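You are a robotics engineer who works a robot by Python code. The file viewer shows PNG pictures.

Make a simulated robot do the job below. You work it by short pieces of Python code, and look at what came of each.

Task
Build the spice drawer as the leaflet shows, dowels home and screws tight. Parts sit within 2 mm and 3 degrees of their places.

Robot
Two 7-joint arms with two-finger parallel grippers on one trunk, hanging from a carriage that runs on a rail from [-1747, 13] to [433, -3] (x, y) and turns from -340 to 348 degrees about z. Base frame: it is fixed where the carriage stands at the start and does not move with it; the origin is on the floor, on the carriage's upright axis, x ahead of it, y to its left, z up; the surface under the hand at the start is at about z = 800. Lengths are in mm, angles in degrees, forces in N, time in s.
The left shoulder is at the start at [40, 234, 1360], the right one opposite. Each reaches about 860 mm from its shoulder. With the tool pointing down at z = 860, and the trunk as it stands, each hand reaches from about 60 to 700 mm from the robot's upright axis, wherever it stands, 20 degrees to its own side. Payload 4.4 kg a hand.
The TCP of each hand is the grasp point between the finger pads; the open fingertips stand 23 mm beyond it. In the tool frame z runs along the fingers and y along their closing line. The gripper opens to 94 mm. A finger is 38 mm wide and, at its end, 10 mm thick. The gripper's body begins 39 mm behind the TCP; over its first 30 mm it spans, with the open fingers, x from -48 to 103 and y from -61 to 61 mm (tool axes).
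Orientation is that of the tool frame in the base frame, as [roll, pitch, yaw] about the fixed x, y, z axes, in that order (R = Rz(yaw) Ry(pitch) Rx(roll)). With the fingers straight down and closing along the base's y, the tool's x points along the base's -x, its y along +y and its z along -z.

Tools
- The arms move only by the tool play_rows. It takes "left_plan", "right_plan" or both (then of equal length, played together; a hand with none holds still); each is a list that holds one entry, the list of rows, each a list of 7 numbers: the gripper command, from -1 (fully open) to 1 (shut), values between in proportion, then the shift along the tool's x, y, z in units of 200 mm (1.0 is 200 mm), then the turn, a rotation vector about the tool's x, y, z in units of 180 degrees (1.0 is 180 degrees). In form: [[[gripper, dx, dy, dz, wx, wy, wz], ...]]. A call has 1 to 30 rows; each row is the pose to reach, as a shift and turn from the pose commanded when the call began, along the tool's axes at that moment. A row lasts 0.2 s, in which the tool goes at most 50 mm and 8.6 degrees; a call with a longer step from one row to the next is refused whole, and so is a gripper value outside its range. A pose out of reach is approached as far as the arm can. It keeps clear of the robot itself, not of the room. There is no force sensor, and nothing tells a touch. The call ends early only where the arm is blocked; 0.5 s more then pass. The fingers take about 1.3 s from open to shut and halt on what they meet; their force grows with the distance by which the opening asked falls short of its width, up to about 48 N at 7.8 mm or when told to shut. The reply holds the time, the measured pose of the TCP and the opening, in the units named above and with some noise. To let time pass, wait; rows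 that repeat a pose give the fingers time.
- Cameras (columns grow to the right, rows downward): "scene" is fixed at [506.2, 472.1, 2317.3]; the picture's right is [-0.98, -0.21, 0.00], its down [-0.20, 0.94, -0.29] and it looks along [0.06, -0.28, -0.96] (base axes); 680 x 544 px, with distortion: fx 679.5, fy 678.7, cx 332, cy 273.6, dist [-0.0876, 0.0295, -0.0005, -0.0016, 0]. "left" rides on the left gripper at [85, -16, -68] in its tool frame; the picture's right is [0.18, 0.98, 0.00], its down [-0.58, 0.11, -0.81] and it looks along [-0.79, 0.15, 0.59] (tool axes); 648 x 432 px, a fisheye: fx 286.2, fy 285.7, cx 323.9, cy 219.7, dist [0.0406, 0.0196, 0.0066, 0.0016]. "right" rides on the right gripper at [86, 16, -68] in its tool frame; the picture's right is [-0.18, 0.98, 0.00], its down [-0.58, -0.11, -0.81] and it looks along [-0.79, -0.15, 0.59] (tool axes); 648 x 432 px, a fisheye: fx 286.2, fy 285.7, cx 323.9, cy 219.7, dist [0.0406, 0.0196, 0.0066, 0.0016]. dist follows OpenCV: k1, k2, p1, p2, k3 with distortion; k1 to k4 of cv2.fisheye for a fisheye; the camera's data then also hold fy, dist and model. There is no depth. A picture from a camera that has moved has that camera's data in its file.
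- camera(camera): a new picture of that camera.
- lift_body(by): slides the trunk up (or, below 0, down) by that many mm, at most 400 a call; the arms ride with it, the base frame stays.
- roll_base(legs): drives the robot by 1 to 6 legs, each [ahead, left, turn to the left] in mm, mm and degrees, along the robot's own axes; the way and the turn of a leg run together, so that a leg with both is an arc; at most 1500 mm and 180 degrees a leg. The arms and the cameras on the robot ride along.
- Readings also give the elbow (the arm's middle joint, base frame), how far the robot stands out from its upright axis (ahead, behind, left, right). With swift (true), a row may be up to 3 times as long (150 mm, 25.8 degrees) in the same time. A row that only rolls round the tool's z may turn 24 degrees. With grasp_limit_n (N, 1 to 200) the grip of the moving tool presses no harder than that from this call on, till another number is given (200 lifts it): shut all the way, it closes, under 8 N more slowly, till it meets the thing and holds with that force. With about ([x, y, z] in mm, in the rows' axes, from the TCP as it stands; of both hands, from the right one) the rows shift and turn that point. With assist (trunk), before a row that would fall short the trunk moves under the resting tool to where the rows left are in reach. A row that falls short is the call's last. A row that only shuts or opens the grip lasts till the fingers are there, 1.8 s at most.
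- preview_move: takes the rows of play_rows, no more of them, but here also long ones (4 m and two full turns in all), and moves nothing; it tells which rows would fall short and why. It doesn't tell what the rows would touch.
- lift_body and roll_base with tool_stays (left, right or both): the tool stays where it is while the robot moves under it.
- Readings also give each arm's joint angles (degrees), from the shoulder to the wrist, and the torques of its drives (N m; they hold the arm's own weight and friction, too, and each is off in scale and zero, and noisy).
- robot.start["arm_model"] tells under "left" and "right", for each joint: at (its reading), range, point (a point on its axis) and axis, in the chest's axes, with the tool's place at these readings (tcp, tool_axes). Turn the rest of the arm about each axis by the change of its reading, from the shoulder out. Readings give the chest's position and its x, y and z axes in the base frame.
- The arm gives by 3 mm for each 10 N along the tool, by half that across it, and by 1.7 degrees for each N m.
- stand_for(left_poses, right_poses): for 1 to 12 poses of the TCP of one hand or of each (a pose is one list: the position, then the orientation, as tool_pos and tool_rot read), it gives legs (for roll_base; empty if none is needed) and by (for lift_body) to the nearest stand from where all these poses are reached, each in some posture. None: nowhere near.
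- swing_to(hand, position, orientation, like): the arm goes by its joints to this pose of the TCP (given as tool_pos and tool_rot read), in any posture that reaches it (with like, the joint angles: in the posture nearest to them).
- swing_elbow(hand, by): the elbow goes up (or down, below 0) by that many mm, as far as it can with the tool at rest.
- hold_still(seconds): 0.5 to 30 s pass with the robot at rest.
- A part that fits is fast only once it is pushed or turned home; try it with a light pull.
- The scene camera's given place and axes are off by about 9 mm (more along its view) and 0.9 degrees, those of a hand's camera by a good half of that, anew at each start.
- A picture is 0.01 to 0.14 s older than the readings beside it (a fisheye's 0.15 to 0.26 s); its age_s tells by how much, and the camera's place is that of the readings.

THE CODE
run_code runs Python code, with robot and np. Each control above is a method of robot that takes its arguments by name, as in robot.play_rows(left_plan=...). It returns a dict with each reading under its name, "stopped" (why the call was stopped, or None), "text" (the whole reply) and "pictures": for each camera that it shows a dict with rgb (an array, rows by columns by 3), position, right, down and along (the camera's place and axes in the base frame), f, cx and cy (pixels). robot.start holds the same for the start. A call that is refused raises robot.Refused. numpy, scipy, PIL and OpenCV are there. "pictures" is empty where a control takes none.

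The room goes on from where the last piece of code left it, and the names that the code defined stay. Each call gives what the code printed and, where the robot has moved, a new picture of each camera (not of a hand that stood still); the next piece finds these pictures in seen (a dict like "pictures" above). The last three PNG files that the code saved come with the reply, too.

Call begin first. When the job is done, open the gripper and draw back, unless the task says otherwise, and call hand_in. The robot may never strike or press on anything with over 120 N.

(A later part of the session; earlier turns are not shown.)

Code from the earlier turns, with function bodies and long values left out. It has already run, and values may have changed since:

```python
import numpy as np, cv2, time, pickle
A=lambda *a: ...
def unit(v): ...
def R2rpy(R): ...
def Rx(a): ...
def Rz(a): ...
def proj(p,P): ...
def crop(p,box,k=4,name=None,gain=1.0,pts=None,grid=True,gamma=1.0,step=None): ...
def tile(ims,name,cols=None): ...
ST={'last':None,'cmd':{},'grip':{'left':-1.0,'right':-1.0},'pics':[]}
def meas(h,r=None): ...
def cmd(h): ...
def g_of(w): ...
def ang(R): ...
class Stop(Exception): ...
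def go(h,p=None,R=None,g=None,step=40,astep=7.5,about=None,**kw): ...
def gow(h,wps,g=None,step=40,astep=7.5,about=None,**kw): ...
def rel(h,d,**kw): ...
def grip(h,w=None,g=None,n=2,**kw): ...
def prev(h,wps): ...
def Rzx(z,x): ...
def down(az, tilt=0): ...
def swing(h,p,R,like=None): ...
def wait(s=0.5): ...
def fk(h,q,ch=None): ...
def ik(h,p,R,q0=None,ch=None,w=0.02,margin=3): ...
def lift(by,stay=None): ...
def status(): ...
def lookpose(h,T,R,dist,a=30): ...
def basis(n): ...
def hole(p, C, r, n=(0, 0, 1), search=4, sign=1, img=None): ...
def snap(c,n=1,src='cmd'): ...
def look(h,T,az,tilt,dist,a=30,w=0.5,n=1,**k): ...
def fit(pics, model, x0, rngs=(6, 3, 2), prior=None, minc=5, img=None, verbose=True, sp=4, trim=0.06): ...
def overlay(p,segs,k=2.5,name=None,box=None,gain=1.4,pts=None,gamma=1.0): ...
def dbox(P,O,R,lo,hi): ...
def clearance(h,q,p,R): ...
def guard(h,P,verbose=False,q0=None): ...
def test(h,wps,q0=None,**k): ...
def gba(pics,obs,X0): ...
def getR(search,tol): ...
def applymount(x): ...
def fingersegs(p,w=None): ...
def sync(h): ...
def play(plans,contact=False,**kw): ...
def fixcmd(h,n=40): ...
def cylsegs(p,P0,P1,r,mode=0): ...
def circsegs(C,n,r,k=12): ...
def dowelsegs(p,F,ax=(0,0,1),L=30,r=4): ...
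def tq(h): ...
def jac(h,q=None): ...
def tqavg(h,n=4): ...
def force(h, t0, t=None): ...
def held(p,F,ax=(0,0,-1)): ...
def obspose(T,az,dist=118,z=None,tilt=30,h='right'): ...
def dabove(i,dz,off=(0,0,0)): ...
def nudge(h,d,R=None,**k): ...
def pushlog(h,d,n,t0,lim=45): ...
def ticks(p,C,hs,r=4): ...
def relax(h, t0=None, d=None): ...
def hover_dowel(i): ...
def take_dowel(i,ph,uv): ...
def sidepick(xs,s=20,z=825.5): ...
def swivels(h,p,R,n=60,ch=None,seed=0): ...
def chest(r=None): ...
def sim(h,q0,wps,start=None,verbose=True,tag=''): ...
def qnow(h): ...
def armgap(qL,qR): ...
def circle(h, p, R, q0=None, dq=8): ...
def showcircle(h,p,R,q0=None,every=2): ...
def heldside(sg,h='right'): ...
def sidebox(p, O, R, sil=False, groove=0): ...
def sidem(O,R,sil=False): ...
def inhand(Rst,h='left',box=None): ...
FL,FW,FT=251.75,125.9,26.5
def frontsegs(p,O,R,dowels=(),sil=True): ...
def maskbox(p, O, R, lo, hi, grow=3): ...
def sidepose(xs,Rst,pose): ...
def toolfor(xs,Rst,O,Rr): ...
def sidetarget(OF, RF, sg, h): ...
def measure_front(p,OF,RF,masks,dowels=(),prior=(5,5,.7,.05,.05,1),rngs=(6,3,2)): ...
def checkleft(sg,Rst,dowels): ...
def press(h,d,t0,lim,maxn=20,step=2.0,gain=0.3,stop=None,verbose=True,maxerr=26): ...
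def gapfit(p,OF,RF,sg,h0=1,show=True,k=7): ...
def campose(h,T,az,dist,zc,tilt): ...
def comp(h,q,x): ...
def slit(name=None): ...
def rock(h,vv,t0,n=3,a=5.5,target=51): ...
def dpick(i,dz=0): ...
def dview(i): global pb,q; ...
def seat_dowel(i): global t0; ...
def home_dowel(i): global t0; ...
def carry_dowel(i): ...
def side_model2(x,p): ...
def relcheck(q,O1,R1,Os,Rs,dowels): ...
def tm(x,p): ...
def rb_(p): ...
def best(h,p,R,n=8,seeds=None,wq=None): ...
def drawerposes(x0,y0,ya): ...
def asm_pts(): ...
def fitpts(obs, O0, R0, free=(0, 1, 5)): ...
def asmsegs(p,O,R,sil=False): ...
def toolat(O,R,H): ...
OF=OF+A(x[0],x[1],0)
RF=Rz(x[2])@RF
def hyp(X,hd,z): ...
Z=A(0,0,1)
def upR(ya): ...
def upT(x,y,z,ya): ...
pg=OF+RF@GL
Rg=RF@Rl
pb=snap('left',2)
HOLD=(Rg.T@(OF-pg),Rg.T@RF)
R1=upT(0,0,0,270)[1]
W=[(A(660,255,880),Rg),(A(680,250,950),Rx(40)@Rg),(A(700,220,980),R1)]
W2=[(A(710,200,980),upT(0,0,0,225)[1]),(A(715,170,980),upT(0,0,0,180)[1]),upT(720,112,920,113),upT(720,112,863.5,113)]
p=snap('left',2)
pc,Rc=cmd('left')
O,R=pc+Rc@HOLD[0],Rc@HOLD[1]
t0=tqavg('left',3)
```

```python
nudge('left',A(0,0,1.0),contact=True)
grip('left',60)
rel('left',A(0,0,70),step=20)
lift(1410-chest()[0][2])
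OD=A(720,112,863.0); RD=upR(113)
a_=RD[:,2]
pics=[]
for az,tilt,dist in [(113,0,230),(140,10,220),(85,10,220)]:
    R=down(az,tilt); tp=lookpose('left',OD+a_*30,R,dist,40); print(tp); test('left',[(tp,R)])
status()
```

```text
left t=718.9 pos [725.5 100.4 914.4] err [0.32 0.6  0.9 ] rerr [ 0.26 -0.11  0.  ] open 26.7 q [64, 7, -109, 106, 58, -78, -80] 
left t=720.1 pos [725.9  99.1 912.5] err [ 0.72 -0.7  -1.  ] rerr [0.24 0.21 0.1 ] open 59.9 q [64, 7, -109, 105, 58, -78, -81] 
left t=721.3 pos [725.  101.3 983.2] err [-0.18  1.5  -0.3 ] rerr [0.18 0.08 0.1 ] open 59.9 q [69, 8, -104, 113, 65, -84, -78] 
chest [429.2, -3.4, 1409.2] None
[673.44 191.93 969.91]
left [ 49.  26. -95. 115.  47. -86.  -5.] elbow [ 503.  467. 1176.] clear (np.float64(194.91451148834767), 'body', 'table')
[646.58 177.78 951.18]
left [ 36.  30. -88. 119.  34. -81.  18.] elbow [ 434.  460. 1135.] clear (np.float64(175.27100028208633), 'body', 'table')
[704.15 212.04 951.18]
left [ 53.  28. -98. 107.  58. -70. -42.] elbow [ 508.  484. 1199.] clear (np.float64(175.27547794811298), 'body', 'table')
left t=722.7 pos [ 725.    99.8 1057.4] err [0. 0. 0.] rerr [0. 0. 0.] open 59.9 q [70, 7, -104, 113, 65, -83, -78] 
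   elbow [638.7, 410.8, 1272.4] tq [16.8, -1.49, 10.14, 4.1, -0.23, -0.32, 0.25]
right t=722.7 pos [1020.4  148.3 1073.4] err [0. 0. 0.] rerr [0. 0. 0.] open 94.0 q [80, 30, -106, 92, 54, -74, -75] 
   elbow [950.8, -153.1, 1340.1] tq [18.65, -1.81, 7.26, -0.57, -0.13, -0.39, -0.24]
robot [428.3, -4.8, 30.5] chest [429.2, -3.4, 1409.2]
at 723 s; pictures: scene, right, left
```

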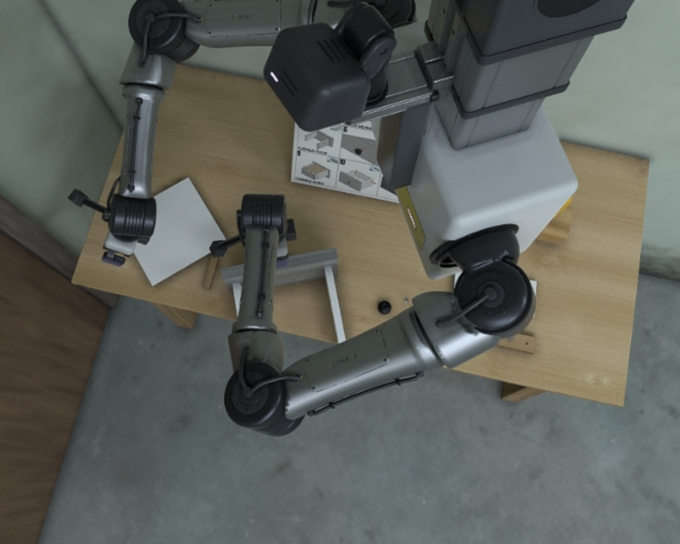

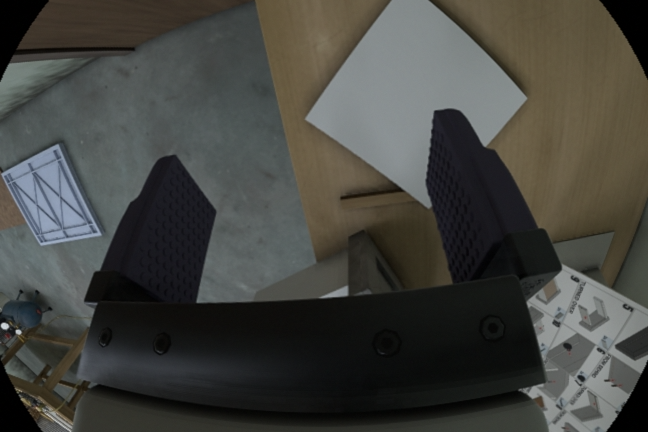

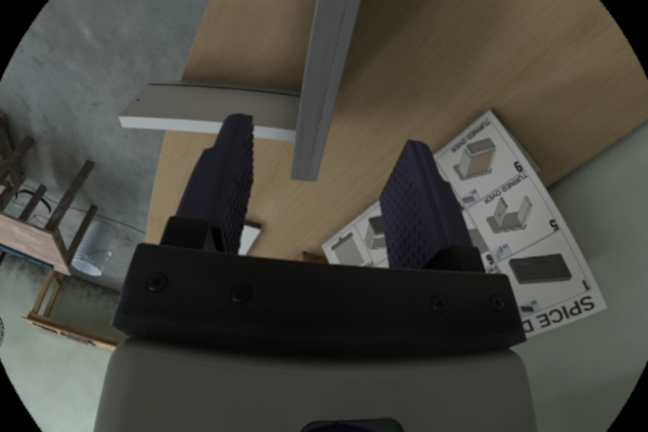

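```python
open('lib15.py','w').write('''
def boxpts(lo,hi,sp=9):
    g=[np.linspace(lo[i],hi[i],max(2,int((hi[i]-lo[i])/sp)+1)) for i in range(3)]
    P=np.stack(np.meshgrid(*g,indexing='ij'),-1).reshape(-1,3)
    return P[((abs(P-A(lo))<1e-6)|(abs(P-A(hi))<1e-6)).any(1)]
def handparts(h,w):
    cy=-16 if h=='left' else 18
    F=np.concatenate([boxpts([-19,w/2,8],[19,w/2+10,23],5),boxpts([-19,w/2,-39],[19,w/2+14,8])])
    return {'finger':np.concatenate([F,F*A(1,-1,1)]),'palm':boxpts([-48,-61,-110],[48,61,-39]),'cam':boxpts([48,cy-24,-100],[104,cy+24,-48]),
            'wrist':boxpts([-50,-50,-215],[50,50,-110],16)}
ASM={}
def setasm(O,R,back=False,bottom=False):
    ASM.clear(); ASM['front']=(O,R,[-FL/2,-FW/2,-FT],[FL/2,FW/2,0])
    for s,n in ((-1,'sideA'),(1,'sideB')): ASM[n]=(O,R,[s*102.5-7.4,-62.95,0],[s*102.5+7.4,22.25,200.3])
    if back: ASM['back']=(O,R,[-95,-62.95,185],[95,22.25,200.3])
    if bottom: ASM['bottom']=(O,R,[-95,-52,0],[95,-48,192])
EXTRA={'table':(A(0,0,800),np.eye(3),[-110,-420,-40],[1210,219,0])}
def handgap(h,p,R,w,skip=()):
    out=[]
    for n,P in handparts(h,w).items():
        W=p+P@R.T
        for k,(O,Ro,lo,hi) in list(ASM.items())+list(EXTRA.items()):
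            if (n,k) in skip or k in skip: continue
            c=(W-O)@Ro; d=np.linalg.norm(np.maximum(np.maximum(A(lo)-c,c-A(hi)),0),axis=1).min(); out.append((round(float(d),1),n,k))
    return sorted(out)
SKIP=set(); HMIN=[3]
_play2=play
def play(plans,near=False,**kw):
    if not near:
        for h,(P,G) in plans.items():
            p0,R0=cmd(h)
            if max(np.linalg.norm(p-p0)+3*ang(R@R0.T) for p,R in P)>6:
                g=G if np.ndim(G)==0 else G[-1]; w=ST['last'][h+'_opening'] if g==ST['grip'][h] else max((1-g)*47,ST['last'][h+'_opening'])
                for i,(p,R) in enumerate(P):
                    c=handgap(h,p,R,w,SKIP)[0]
                    if c[0]<HMIN[0]: raise Stop('hand guard %s row %d/%d %s'%(h,i,len(P),c))
    return _play2(plans,**kw)
def fitasm(pics,O,R,rngs=(5,3,2),sil=True,extra=None,model=None):
    model=model or asmsegs
    x=fit(pics,lambda x,p:model(p,O+A(x[0],x[1],x[3]),Rz(x[2])@R,sil),[0,0,0,0],rngs=rngs,prior=[50,50,20,extra or 50])
    return O+A(x[0],x[1],x[3]),Rz(x[2])@R
def full(p,S,k=1.3,name=None,**kw): return overlay(p,S,k,name,box=(0,0,648,432),**kw)
''')
exec(open('lib15.py').read())
setasm(OD,RD)
pics=[]
for az,tilt,dist in [(85,10,230),(113,20,230),(140,10,230)]:
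    pics.append(look('left',OD+a_*20,az,tilt,dist,55,n=2))
fixcmd('left')
tile([full(p,asmsegs(p,OD,RD),1.2) for p in pics],'a.png',2)
```

```text
Traceback (most recent call last):
  File "code131", line 48, in <module>
    pics.append(look('left',OD+a_*20,az,tilt,dist,55,n=2))
                ~~~~^^^^^^^^^^^^^^^^^^^^^^^^^^^^^^^^^^^^^
Stop: hand guard left row 2/4 (0.0, 'finger', 'sideB')
at 727 s; pictures: scene, left
```

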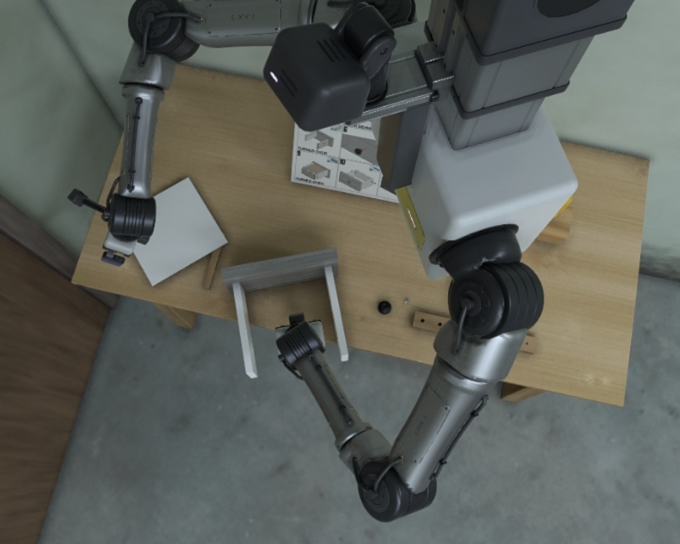

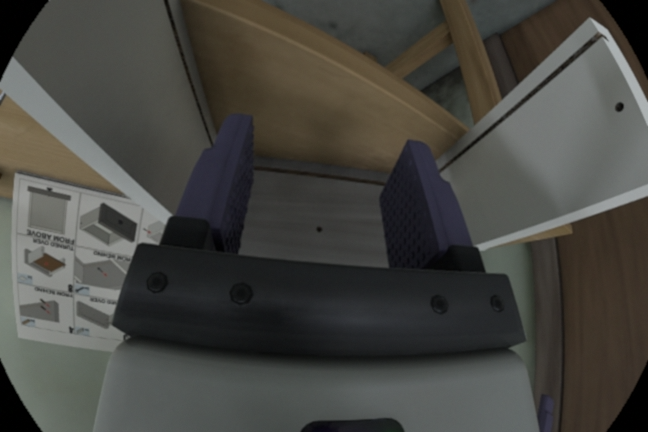

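```python
print(cmd('left')[0],handgap('left',*cmd('left'),60)[:3])
rel('left',A(0,0,60),quiet=True); wait(0.5); pics.append(snap('left',2))
go('left',A(650,190,985),down(135,5),quiet=True); wait(0.5); pics.append(snap('left',2))
print([ (p['tool'][0]-p['cmd'][0]).round(1) for p in pics])
OD,RD=fitasm(pics,OD,RD); print(OD,R2rpy(RD)); setasm(OD,RD)
tile([full(p,asmsegs(p,OD,RD),1.2) for p in pics],'a.png',2)
for p in pics[:3]: print(hole(p,OD+A(0,0,.1),2.3,RD[:,2]))
```

```text
[649.15 230.15 887.01] [(26.6, 'palm', 'sideB'), (32.0, 'finger', 'sideB'), (45.6, 'cam', 'sideB')]
[array([1. , 0.8, 0.8]), array([ 0.6, -0.3,  0.5]), array([ 1. , -0.2,  0.2]), array([-0.4,  0.2,  1. ])]
fit [-1.54  0.26  0.34 -1.1 ] n 768 med px 0.29
[718.46 112.26 861.9 ] [  90.      0.   -156.66]
(array([718.07, 112.1 , 861.83]), np.float64(2.255008672415161), 0.06562824285177273, 41.48221827683051)
(array([718.35, 112.22, 861.58]), np.float64(2.2482897832494175), 0.05664276493183706, 40.16164097139589)
(array([718.61, 112.33, 861.69]), np.float64(2.30799558226303), 0.042464823586781185, 36.094507355042964)
at 730 s; pictures: scene, left, a.png
```

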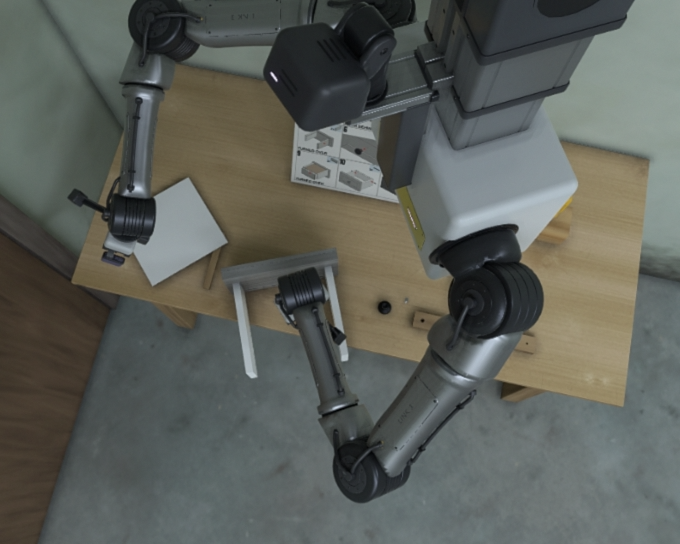

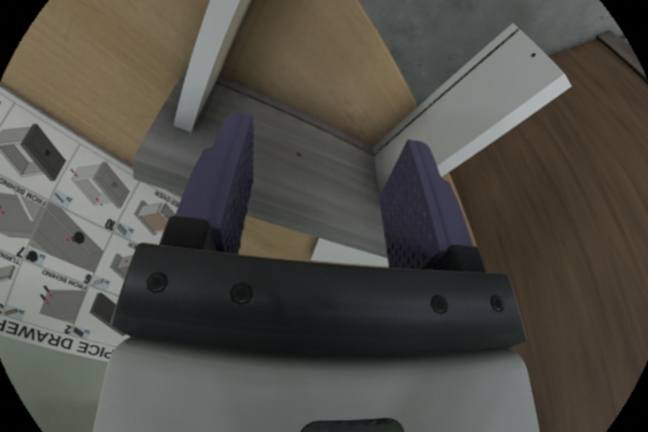

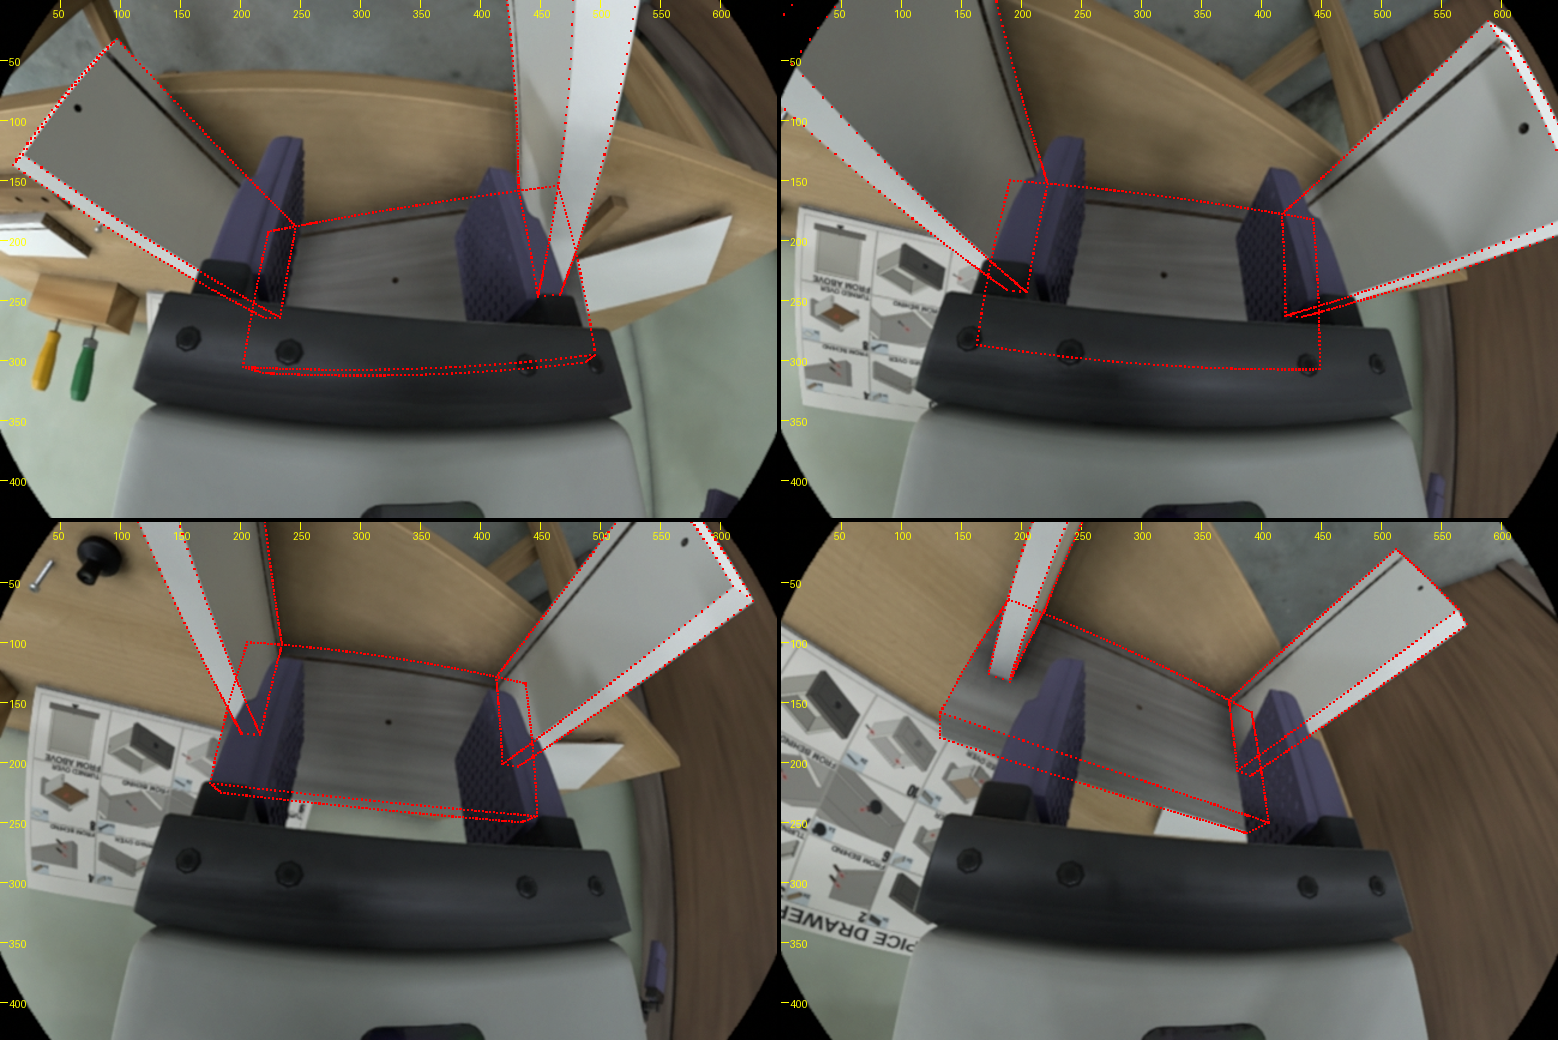

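```python
fixcmd('left')
a_=RD[:,2]; u_=RD[:,0]
TK=20
Rk=Rzx(a_*np.cos(np.radians(TK))-Z*np.sin(np.radians(TK)),Z); KR=A(4,0,17)
pk=OD-a_*(19.5+21.5)-Rk@KR
print(handgap('right',pk,Rk,30)[:4])
for Hc in [A(740,90,1010),A(760,120,1050)]:
    ph=Hc-Rk@KR
    qR=sim('right',qnow('right'),[(A(900,120,1080),down(60,-40)),(ph-a_*60,Rk),(ph,Rk)])
    sim('right',qR,[(pk-a_*40+Z*120,Rk),(pk-a_*40,Rk),(pk,Rk)])
    for xd in (u_,-Z,-u_):
        Rh=Rzx(-a_,xd); pl_=Hc+a_*(12.5+23)
        qL=sim('left',qnow('left'),[(A(484.5,118,900),down(150)),(A(484.5,118,840),None),(A(500,150,980),None),(pl_+a_*40,Rh),(pl_,Rh)][:],verbose=False)
        print('left',xd.round(1),qL.round(),fk('left',qL)[2][3].round(),np.linalg.norm(fk('left',qL)[0]-pl_).round(1),armgap(qL,qR))
```

```text
fixcmd left 5 [0.45 0.13 0.55] [-0.19 -0.15 -0.01]
[(3.7, 'finger', 'front'), (32.2, 'palm', 'table'), (38.2, 'finger', 'table'), (52.1, 'palm', 'front')]
 right [ 900.  120. 1080.] q [82, 43, -118, 122, 21, -50, -99] elb [ 949. -244. 1352.] clr 94 elbow/wall e 0 mg 22
 right [ 771.   19. 1012.] q [36, 62, -90, 116, -21, 17, -124] elb [ 846. -396. 1244.] clr -58 elbow/wall e 0 mg 20
 right [ 747.   74. 1012.] q [41, 54, -96, 116, -22, 8, -120] elb [ 864. -348. 1222.] clr -35 elbow/wall e 0 mg 28
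 right [757.  22. 984.] q [31, 59, -88, 112, -20, 17, -128] elb [ 837. -389. 1222.] clr -51 elbow/wall e 0 mg 30
 right [757.  22. 864.] q [20, 47, -81, 88, -17, 29, -140] elb [ 797. -350. 1148.] clr -35 elbow/wall e 0 mg 32
 right [742.  59. 864.] q [22, 43, -83, 88, -18, 24, -138] elb [ 798. -326. 1136.] clr -1 fore/leaflet e 0 mg 34
left [-0.9 -0.4  0. ] [ 10.  23. -52.  97. 117. -47.  -6.] [ 354.  367. 1064.] 0.0 (103, 'body', 'body')
left [-0. -0. -1.] [  15.   26.  -59.   97.  124.  -42. -101.] [ 366.  394. 1078.] 0.0 (101, 'body', 'body')
left [ 0.9  0.4 -0. ] [ 22.  29. -69.  97. -43.  36. -19.] [ 386.  424. 1097.] 0.0 (103, 'body', 'body')
 right [ 900.  120. 1080.] q [82, 43, -118, 122, 21, -50, -99] elb [ 949. -244. 1352.] clr 94 elbow/wall e 0 mg 22
 right [ 791.   49. 1052.] q [50, 61, -100, 118, -16, 14, -121] elb [ 878. -372. 1271.] clr -34 elbow/wall e 0 mg 20
 right [ 767.  104. 1052.] q [53, 52, -102, 118, -16, 6, -119] elb [ 896. -321. 1252.] clr -10 elbow/wall e 0 mg 26
 right [757.  22. 984.] q [34, 59, -91, 112, -15, 16, -132] elb [ 842. -386. 1226.] clr -48 elbow/wall e 0 mg 28
 right [757.  22. 864.] q [22, 47, -85, 88, -13, 28, -143] elb [ 804. -347. 1152.] clr -31 elbow/wall e 0 mg 29
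 right [742.  59. 864.] q [24, 43, -86, 88, -13, 24, -142] elb [ 804. -323. 1139.] clr 6 fore/leaflet e 0 mg 30
left [-0.9 -0.4  0. ] [ 15.  25. -50. 100. 117. -48.   0.] [ 368.  391. 1076.] 0.0 (103, 'body', 'body')
left [-0. -0. -1.] [ 20.  28. -58. 100. 125. -43. -94.] [ 380.  419. 1093.] 0.0 (101, 'body', 'body')
left [ 0.9  0.4 -0. ] [ 31.  33. -74. 100. -36.  34. -18.] [ 408.  462. 1130.] 0.0 (103, 'body', 'body')
at 730 s; pictures: none, as the robot has not moved
```

```python
qk=A(53,36,-131,91,-119,-28,-17)
def Rknob(az,t=TK): return Rzx(Rz(az)@A(np.cos(np.radians(t)),0,-np.sin(np.radians(t))),Z)
for nm,P_,R_ in [('knob',pk,Rk),('back',pk-a_*25,Rk),('up',pk-a_*25+Z*130,Rk),('hand',A(790,200,1010),Rk),('hand130',A(830,200,1010),Rknob(130))]:
    print(nm,P_); showcircle('right',P_,R_,qk,2)
```

```text
knob [741.57  58.69 863.96]
   [58, 29, -145, 88, -109, -43, -20] [ 902. -188. 1212.] 48 hand/table mg 2
   [52, 35, -133, 88, -122, -35, -13] [ 889. -230. 1197.] 48 hand/table mg 14
   [45, 39, -120, 88, -137, -29, -4] [ 871. -263. 1182.] 48 hand/table mg 27
   [39, 41, -109, 88, -153, -26, 7] [ 852. -287. 1168.] 48 hand/table mg 11
back [751.48  35.74 863.96]
   [58, 32, -145, 88, -113, -44, -17] [ 904. -208. 1215.] 42 wrist/leaflet mg 2
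   [53, 37, -135, 88, -124, -38, -12] [ 892. -242. 1204.] 42 wrist/leaflet mg 12
   [46, 41, -122, 88, -139, -32, -3] [ 874. -276. 1190.] 42 wrist/leaflet mg 25
   [39, 44, -110, 88, -155, -28, 8] [ 854. -301. 1177.] 37 elbow/wall mg 9
up [751.48  35.74 993.96]
   [74, 44, -145, 114, -108, -32, -25] [ 935. -264. 1306.] 74 elbow/wall mg 2
   [66, 50, -133, 114, -120, -23, -17] [ 916. -306. 1285.] 32 elbow/wall mg 14
   [58, 54, -122, 114, -135, -18, -5] [ 898. -332. 1267.] 6 elbow/wall mg 25
   [51, 56, -113, 114, -151, -15, 9] [ 883. -349. 1254.] -11 elbow/wall mg 13
   [47, 57, -108, 114, -162, -14, 19] [ 874. -357. 1246.] -19 elbow/wall mg 2
hand [ 790.  200. 1010.]
   [81, 21, -143, 100, -93, -34, -15] [ 942. -108. 1331.] 194 hand/table mg 4
   [74, 28, -130, 100, -105, -22, -11] [ 939. -156. 1294.] 182 elbow/wall mg 17
   [67, 32, -120, 100, -120, -15, -1] [ 930. -186. 1266.] 152 elbow/wall mg 27
   [62, 34, -113, 100, -137, -11, 12] [ 921. -202. 1247.] 136 elbow/wall mg 27
   [59, 35, -108, 100, -155, -9, 28] [ 914. -212. 1235.] 126 elbow/wall mg 9
hand130 [ 830.  200. 1010.]
   [83, 19, -145, 86, -133, -42, 21] [ 941.  -92. 1341.] 194 hand/table mg 2
   [78, 24, -134, 86, -149, -37, 31] [ 942. -127. 1315.] 194 hand/table mg 13
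   [74, 27, -126, 86, -162, -34, 40] [ 939. -149. 1296.] 188 upper/wall mg 2
at 730 s; pictures: none, as the robot has not moved
```

```python
KN=A(484.5,118,800); SC=A(440.5,94,800)
pics=[]
go('left',A(540,170,1000),down(150,0),g=g_of(94),quiet=True)
for az,tilt in [(150,0),(110,0),(190,0)]:
    pics.append(look('left',(KN+SC)/2+Z*15,az,tilt,170,33,n=2)); print(cmd('left')[0])
def knobsegs(p,B,k):
    k=unit(k)
    return circsegs(B+k*26,k,6.3,10)+cylsegs(p,B+k*15,B+k*25,5.8)+circsegs(B+k*7.5,k,15,16)
def screwsegs(p,T,k,L=28,r=2,rh=3.75):
    k=unit(k); return cylsegs(p,T+k*1,T+k*(L-4),r)+circsegs(T+k*(L-1.5),k,rh,8)
ims=[]
for p in pics:
    c=proj(p,(KN+SC)/2+Z*15)[0]; ims.append(overlay(p,knobsegs(p,KN,Z)+screwsegs(p,SC,Z),4,box=(c[0]-85,c[1]-60,c[0]+85,c[1]+60),gain=1.8))
tile(ims,'a.png',2)
```

```text
[455.68 108.39 888.83]
[458.81 112.22 888.83]
[455.73 103.45 888.83]
at 738 s; pictures: scene, left, a.png
```

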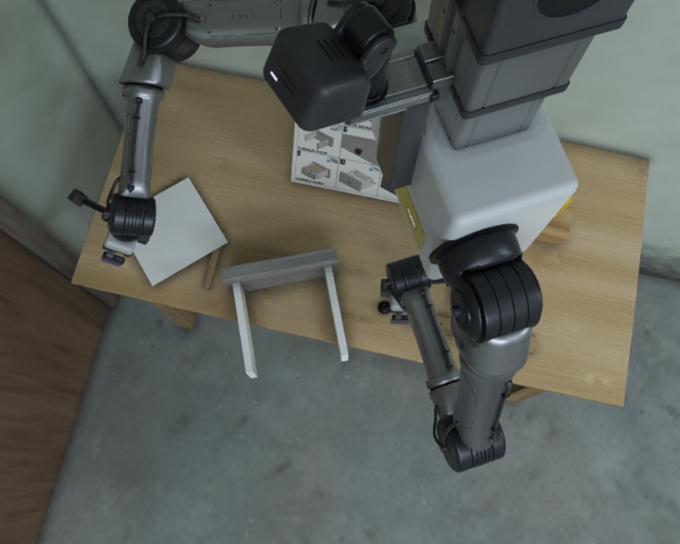

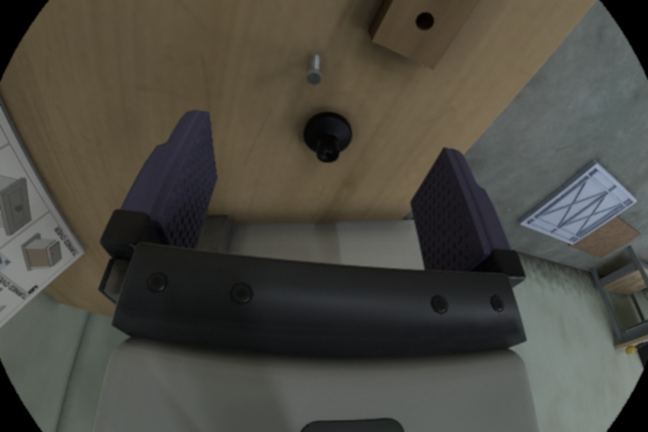

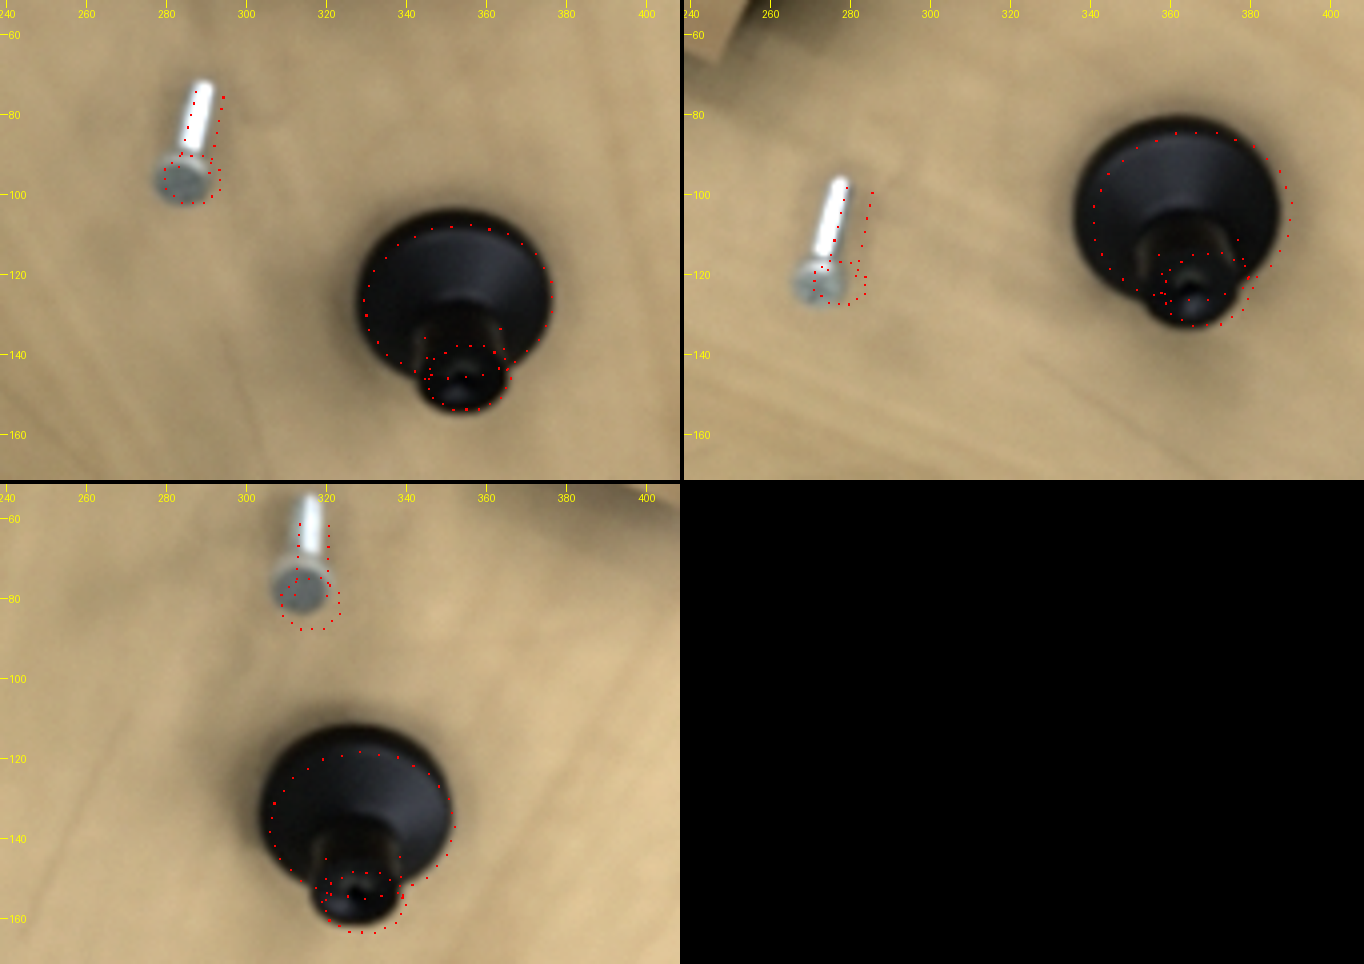

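```python
open('lib16.py','w').write('''
def revsil(p,B,k,prof,n=24):
    # which rim pieces / flank lines of a turned body are on its outline; returns local (s,r,theta) pairs
    k=unit(k); a,b=basis(k); th=np.linspace(0,2*np.pi,n+1)
    pt=lambda s,r,t:B+k*s+r*(np.cos(t)[...,None]*a+np.sin(t)[...,None]*b)
    tf=np.linspace(0,2*np.pi,60); C=[proj(p,pt(s,r,tf)) for s,r in prof]
    H=[cv2.convexHull(np.concatenate(C[i:i+2]).astype(np.float32)) for i in range(len(C)-1)]
    ins=lambda uv:max(cv2.pointPolygonTest(h,(float(uv[0]),float(uv[1])),True) for h in H)
    out=[]
    for j,(s,r) in enumerate(prof):
        uv=proj(p,pt(s,r,(th[1:]+th[:-1])/2))
        for i in range(n):
            if ins(uv[i])<0.25: out.append(('c',j,th[i],th[i+1]))
    for j in range(len(prof)-1):
        (s0,r0),(s1,r1)=prof[j],prof[j+1]
        if s1-s0<2.5: continue
        for sg in (-1,1):
            for f0 in np.arange(0,1,1/max(1,round((s1-s0)/4))):
                f1=f0+1/max(1,round((s1-s0)/4)); S=flank(p,B,k,prof,j,sg,f0,f1)
                if S is not None and ins(proj(p,(S[0]+S[1])/2)[0])<0.3: out.append(('f',j,sg,f0,f1))
    return out
def flank(p,B,k,prof,j,sg,f0,f1):
    (s0,r0),(s1,r1)=prof[j],prof[j+1]; m=(r1-r0)/(s1-s0); c=p['position']-B; ca=c@k; cr=c-k*ca; d=np.linalg.norm(cr); e=cr/d
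    cs=(r0+m*(ca-s0))/d
    if abs(cs)>=0.98: return None
    nr=cs*e+sg*np.sqrt(1-cs*cs)*np.cross(k,e)
    F=lambda f:B+k*(s0+(s1-s0)*f)+nr*(r0+(r1-r0)*f)
    return (F(f0),F(f1),0)
def revsegs(p,B,k,prof,sil=None,mode=0):
    k=unit(k); a,b=basis(k); S=[]
    for o in (sil if sil is not None else revsil(p,B,k,prof)):
        if o[0]=='c':
            s,r=prof[o[1]]; r=r*1.005; S.append(tuple(B+k*s+r*(np.cos(t)*a+np.sin(t)*b) for t in o[2:])+(0,))
        else: S.append(flank(p,B,k,prof,*o[1:]))
    return S
def fitrev(pics,B,k,prof,free='xyz',rngs=(6,3,2),s0=0,tilt=None,pp=20,**kw):
    # pose of a turned body; tilt = prior (deg) on its axis, about the point s0 along it
    k=unit(k); a,b=basis(k); x=np.zeros(5)
    def pose(x): kk=unit(k+np.radians(x[3])*a+np.radians(x[4])*b); return B+x[:3]+k*s0-kk*s0,kk
    pr=[pp if c in free else 1e-3 for c in 'xyz']+[tilt or 1e-3]*2
    for r in rngs:
        sil={id(p):revsil(p,*pose(x),prof) for p in pics}; xo=x.copy()
        x=fit(pics,lambda x,p:revsegs(p,*pose(x),prof,sil[id(p)]),x,rngs=(r,),prior=pr,verbose=(r==rngs[-1]),trim=0.2,**kw)
    return pose(x)
def zoom(p,C,S,r=40,k=6,gain=1.6,gamma=1.0,**kw):
    c=proj(p,C)[0]; rx,ry=(r,r) if np.ndim(r)==0 else r; box=(c[0]-rx,c[1]-ry,c[0]+rx,c[1]+ry)
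    return overlay(p,S,k,box=box,gain=gain,gamma=gamma,**kw) if S else crop(p,box,k,gain=gain,gamma=gamma)
KPROF=[(0,13.5),(1.5,15),(7.5,15),(14,5.3),(26,6.3)]
SPROF=[(0,2),(25,2),(25.01,3.75),(27,3.75),(28,2.8)]
''')
exec(open('lib16.py').read())
KN,_=fitrev(pics,KN+A(-1.5,-0.5,0),Z,KPROF); print(KN)
SC,_=fitrev(pics,SC+A(-2.5,-0.5,0),Z,SPROF,rngs=(3,2,2),img=lambda p:p['rgb'][...,2].astype(float)*1.5-p['rgb'][...,0]); print(SC)
tile([zoom(p,(KN+SC)/2+Z*15,revsegs(p,KN,Z,KPROF)+revsegs(p,SC,Z,SPROF),(85,60),4) for p in pics],'a.png',2)
```

```text
fit [ 0.05 -0.9   0.74  0.    0.  ] n 222 med px 0.64
[483.05 116.6  800.74]
fit [ 0.69 -0.76  0.78  0.    0.  ] n 201 med px 0.70
fit [ 0.83 -0.9   0.51  0.    0.  ] n 194 med px 0.67
[438.83  92.6  800.51]
at 738 s; pictures: a.png
```

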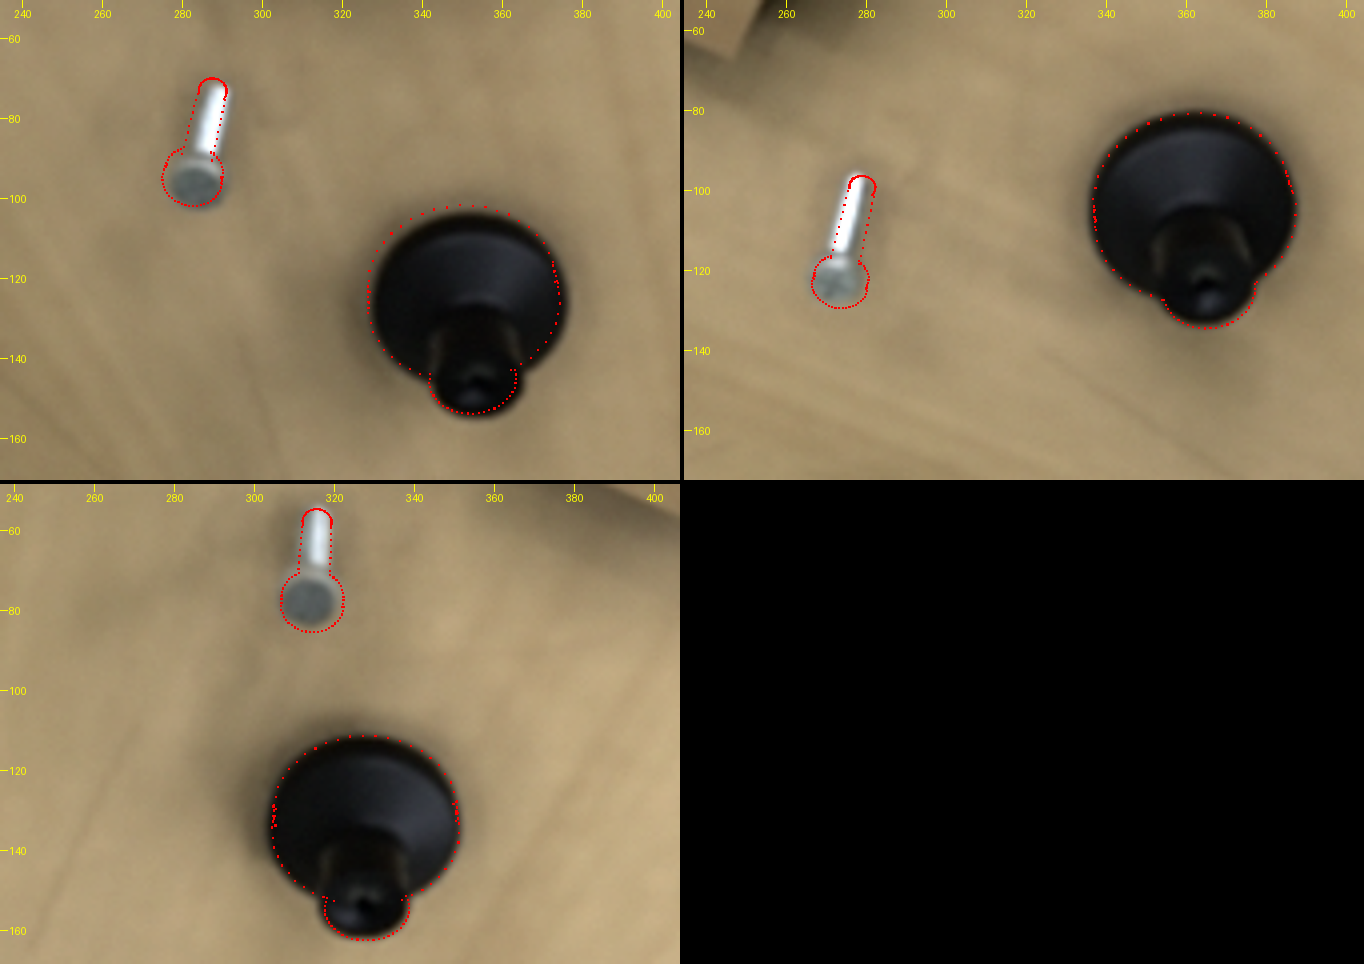

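```python
Rp=down(150); KN[2]=800.3
go('left',A(KN[0],KN[1],875),Rp,g=g_of(34),quiet=True); go('left',A(KN[0],KN[1],856),Rp,step=10); wait(0.5); p=snap('left',2)
K2,_=fitrev([p],KN,Z,KPROF,free='xy'); print(K2)
nudge('left',A(K2[0],K2[1],840.3)-cmd('left')[0]); wait(0.5); p2=snap('left',2)
K3,_=fitrev([p2],K2,Z,KPROF,free='xy'); print(K3, cmd('left')[0])
tile([zoom(q,K+Z*15,revsegs(q,K,Z,KPROF),(100,70),4) for q,K in ((p,K2),(p2,K3))],'a.png',2)
```

```text
left t=740.8 pos [482.5 115.6 855.6] err [-0.55 -1.   -0.4 ] rerr [-0.29 -0.3  -0.1 ] open 33.7 q [19, 30, -101, 116, 13, -83, 38] 
fit [ 0.37  0.19  0.   -0.    0.  ] n 81 med px 0.73
[483.41 116.78 800.3 ]
left t=743.0 pos [483.7 117.4 840.8] err [0.29 0.62 0.5 ] rerr [-0.29 -0.3  -0.1 ] open 33.7 q [19, 29, -102, 113, 13, -80, 38] 
fit [-0.    0.43  0.    0.    0.  ] n 83 med px 0.46
[483.41 117.21 800.3 ] [483.41 116.78 840.3 ]
at 744 s; pictures: scene, left, a.png
```

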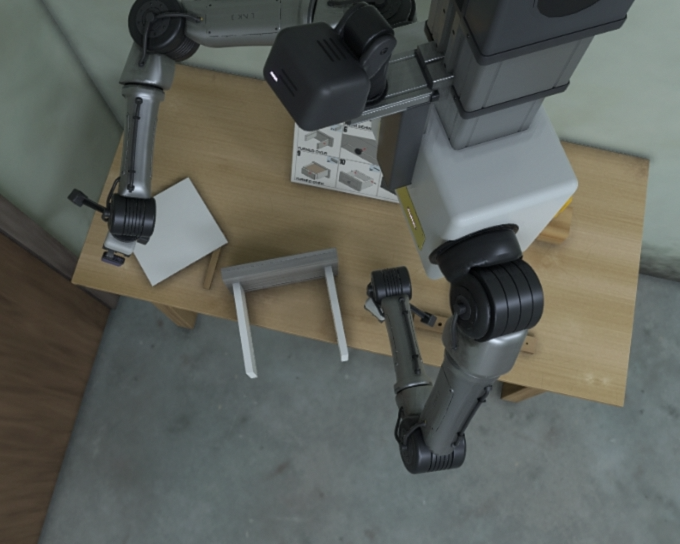

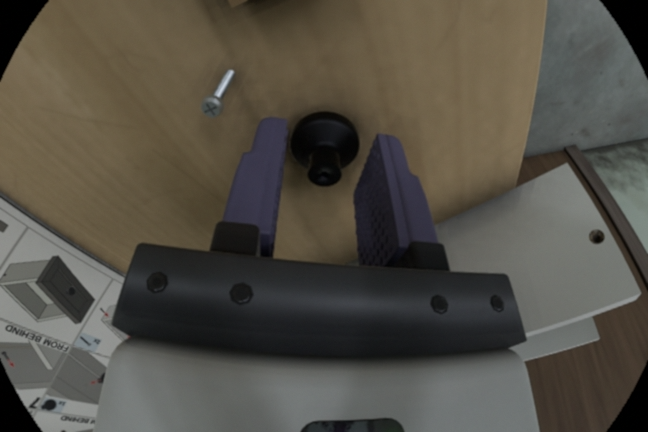

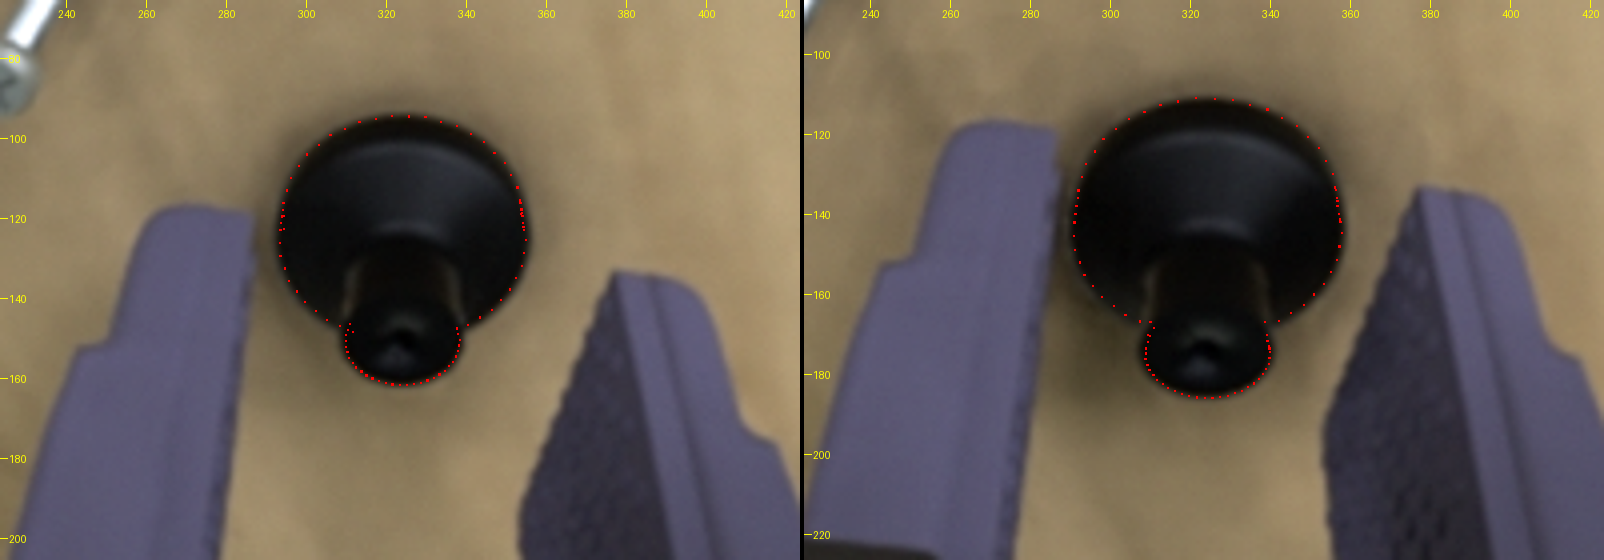

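```python
grip('left',g=1,grasp_limit_n=25)
rel('left',A(0,0,20),step=8); rel('left',A(0,0,80),quiet=True); wait(0.5); p=snap('left',2)
pc,Rc=cmd('left'); B=pc+Rc@A(0,0,40)
B,k=fitrev([p],B,Z,KPROF,tilt=3,s0=24,pp=1); print(Rc.T@(B-pc),Rc.T@k)
zoom(p,B+Z*15,revsegs(p,B,k,KPROF),(100,70),4).save('a.png')
Hc=A(790,200,1020); qh=ik('right',Hc-Rk@KR-a_*40,Rk,qk+A(20,-10,0,10,15,5,5))[0]; print(qh.round(),fk('right',qh)[2][3])
q0=qnow('right')
for t in np.linspace(0,1,9):
    q=q0+(qh-q0)*t; P_,R_,J=fk('right',q); print(P_.round(),J[3].round(),'%.0f %s %s'%clearance('right',q,P_,R_),handgap('right',P_,R_,94)[0])
```

```text
left t=745.1 pos [484.  117.5 840.8] err [0.59 0.72 0.5 ] rerr [-0.29 -0.3  -0.1 ] open 18.5 q [19, 29, -102, 113, 13, -80, 38] 
left t=746.3 pos [482.1 117.3 859.5] err [-1.31  0.52 -0.8 ] rerr [-0.29 -0.3  -0.1 ] open 18.7 q [20, 30, -101, 117, 14, -83, 38] 
fit [-2.07  0.88  1.81  3.43 -0.62] n 46 med px 0.23
[ 0.86  0.22 38.15] [ 0.06 -0.02 -1.  ]
[  79.   34. -137.  104. -110.  -27.   -7.] [ 949.08 -189.91 1326.76]
[1019.  151. 1074.] [ 951. -153. 1340.] 185 elbow wall (200.2, 'palm', 'front')
[1046.  165. 1078.] [ 950. -157. 1338.] 181 elbow wall (205.1, 'palm', 'front')
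[1053.  183. 1089.] [ 950. -161. 1336.] 177 elbow wall (207.3, 'wrist', 'front')
[1039.  203. 1098.] [ 950. -166. 1334.] 172 elbow wall (193.1, 'wrist', 'front')
[1007.  217. 1101.] [ 950. -170. 1333.] 168 elbow wall (173.5, 'wrist', 'front')
[ 961.  221. 1095.] [ 950. -175. 1331.] 163 elbow wall (150.7, 'wrist', 'front')
[ 908.  210. 1078.] [ 950. -180. 1329.] 158 elbow wall (120.3, 'palm', 'front')
[ 857.  185. 1053.] [ 949. -185. 1328.] 153 elbow wall (91.4, 'palm', 'front')
[ 813.  147. 1022.] [ 949. -190. 1327.] 148 elbow wall (72.2, 'finger', 'front')
at 748 s; pictures: scene, left, a.png
```

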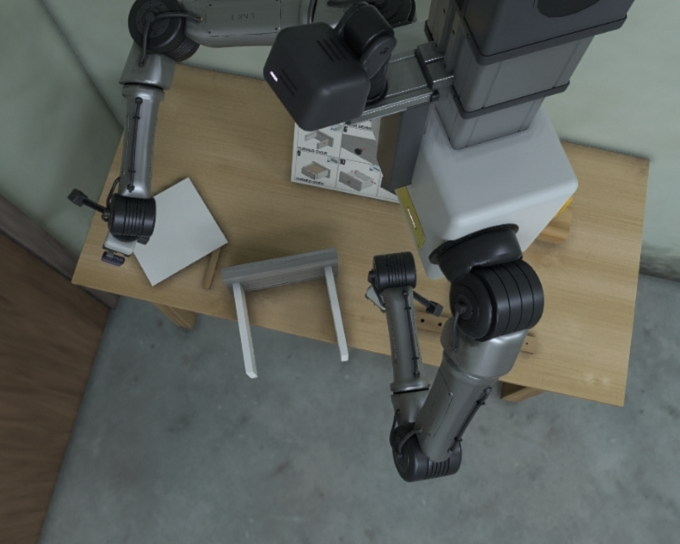

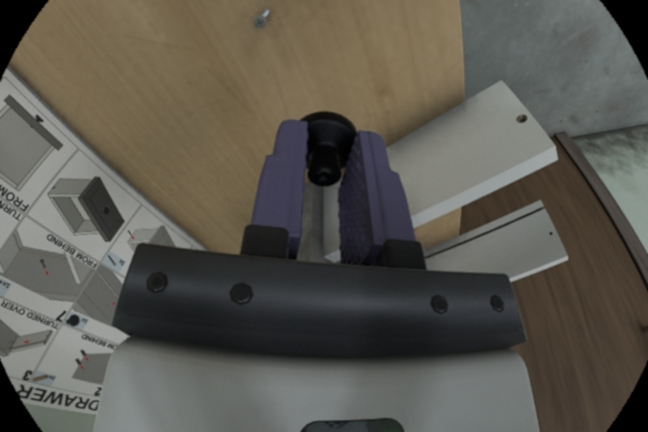

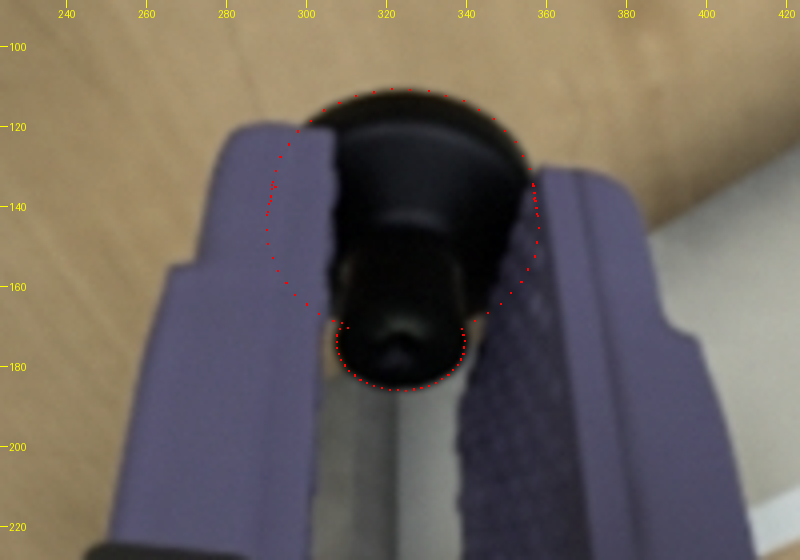

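```python
Hc=A(785,185,1025)
swing('right',Hc-Rk@KR-a_*45,Rk,like=qh); print(ST['last']['right_elbow'])
p=snap('left',2); pc,Rc=cmd('left')
B2,k2=fitrev([p],B,k,KPROF,tilt=3,s0=24,pp=1); print(Rc.T@(B2-pc),Rc.T@k2,p['open'])
zoom(p,B+Z*15,revsegs(p,B,k,KPROF),(100,70),4).save('a.png')
Rh=Rzx(-a_,u_); plh=Hc+a_*(35.5)
WL=[(A(560,150,1010),down(180,0)),(A(680,220,1030),Rzx(-a_-Z,u_)),(plh+a_*25,Rh),(plh,Rh)]
qL=sim('left',qnow('left'),WL); prev('left',WL); print(armgap(qL,qnow('right')))
```

```text
right t=751.9 pos [ 809.2  126.1 1026. ] err [-0.5  -1.66 -1.06] rerr [ 0.21  0.02 -0.23] open 94.0 q [78, 38, -135, 106, -114, -25, -7] 
[946.3, -218.2, 1325.5]
fit [-2.12  0.78  1.87  3.76 -1.36] n 43 med px 0.21
[ 1.44  0.13 36.12] [ 0.13 -0.03 -0.99] 18.7
 left [ 560.  150. 1010.] q [23, 28, -81, 135, 28, -108, 60] elb [ 388.  417. 1096.] clr 188 body/table e 0 mg 7
 left [ 680.  220. 1030.] q [18, 38, -51, 120, 68, -64, 46] elb [ 336.  457. 1121.] clr 221 body/table e 0 mg 10
 left [ 761.  241. 1025.] q [12, 20, -32, 88, 115, -68, -3] elb [ 373.  368. 1068.] clr 170 body/table e 0 mg 31
 left [ 771.  218. 1025.] q [12, 18, -34, 88, 113, -66, -2] elb [ 382.  357. 1064.] clr 163 body/table e 0 mg 41
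every row is in reach
(147, 'body', 'body')
at 752 s; pictures: scene, right, a.png
```

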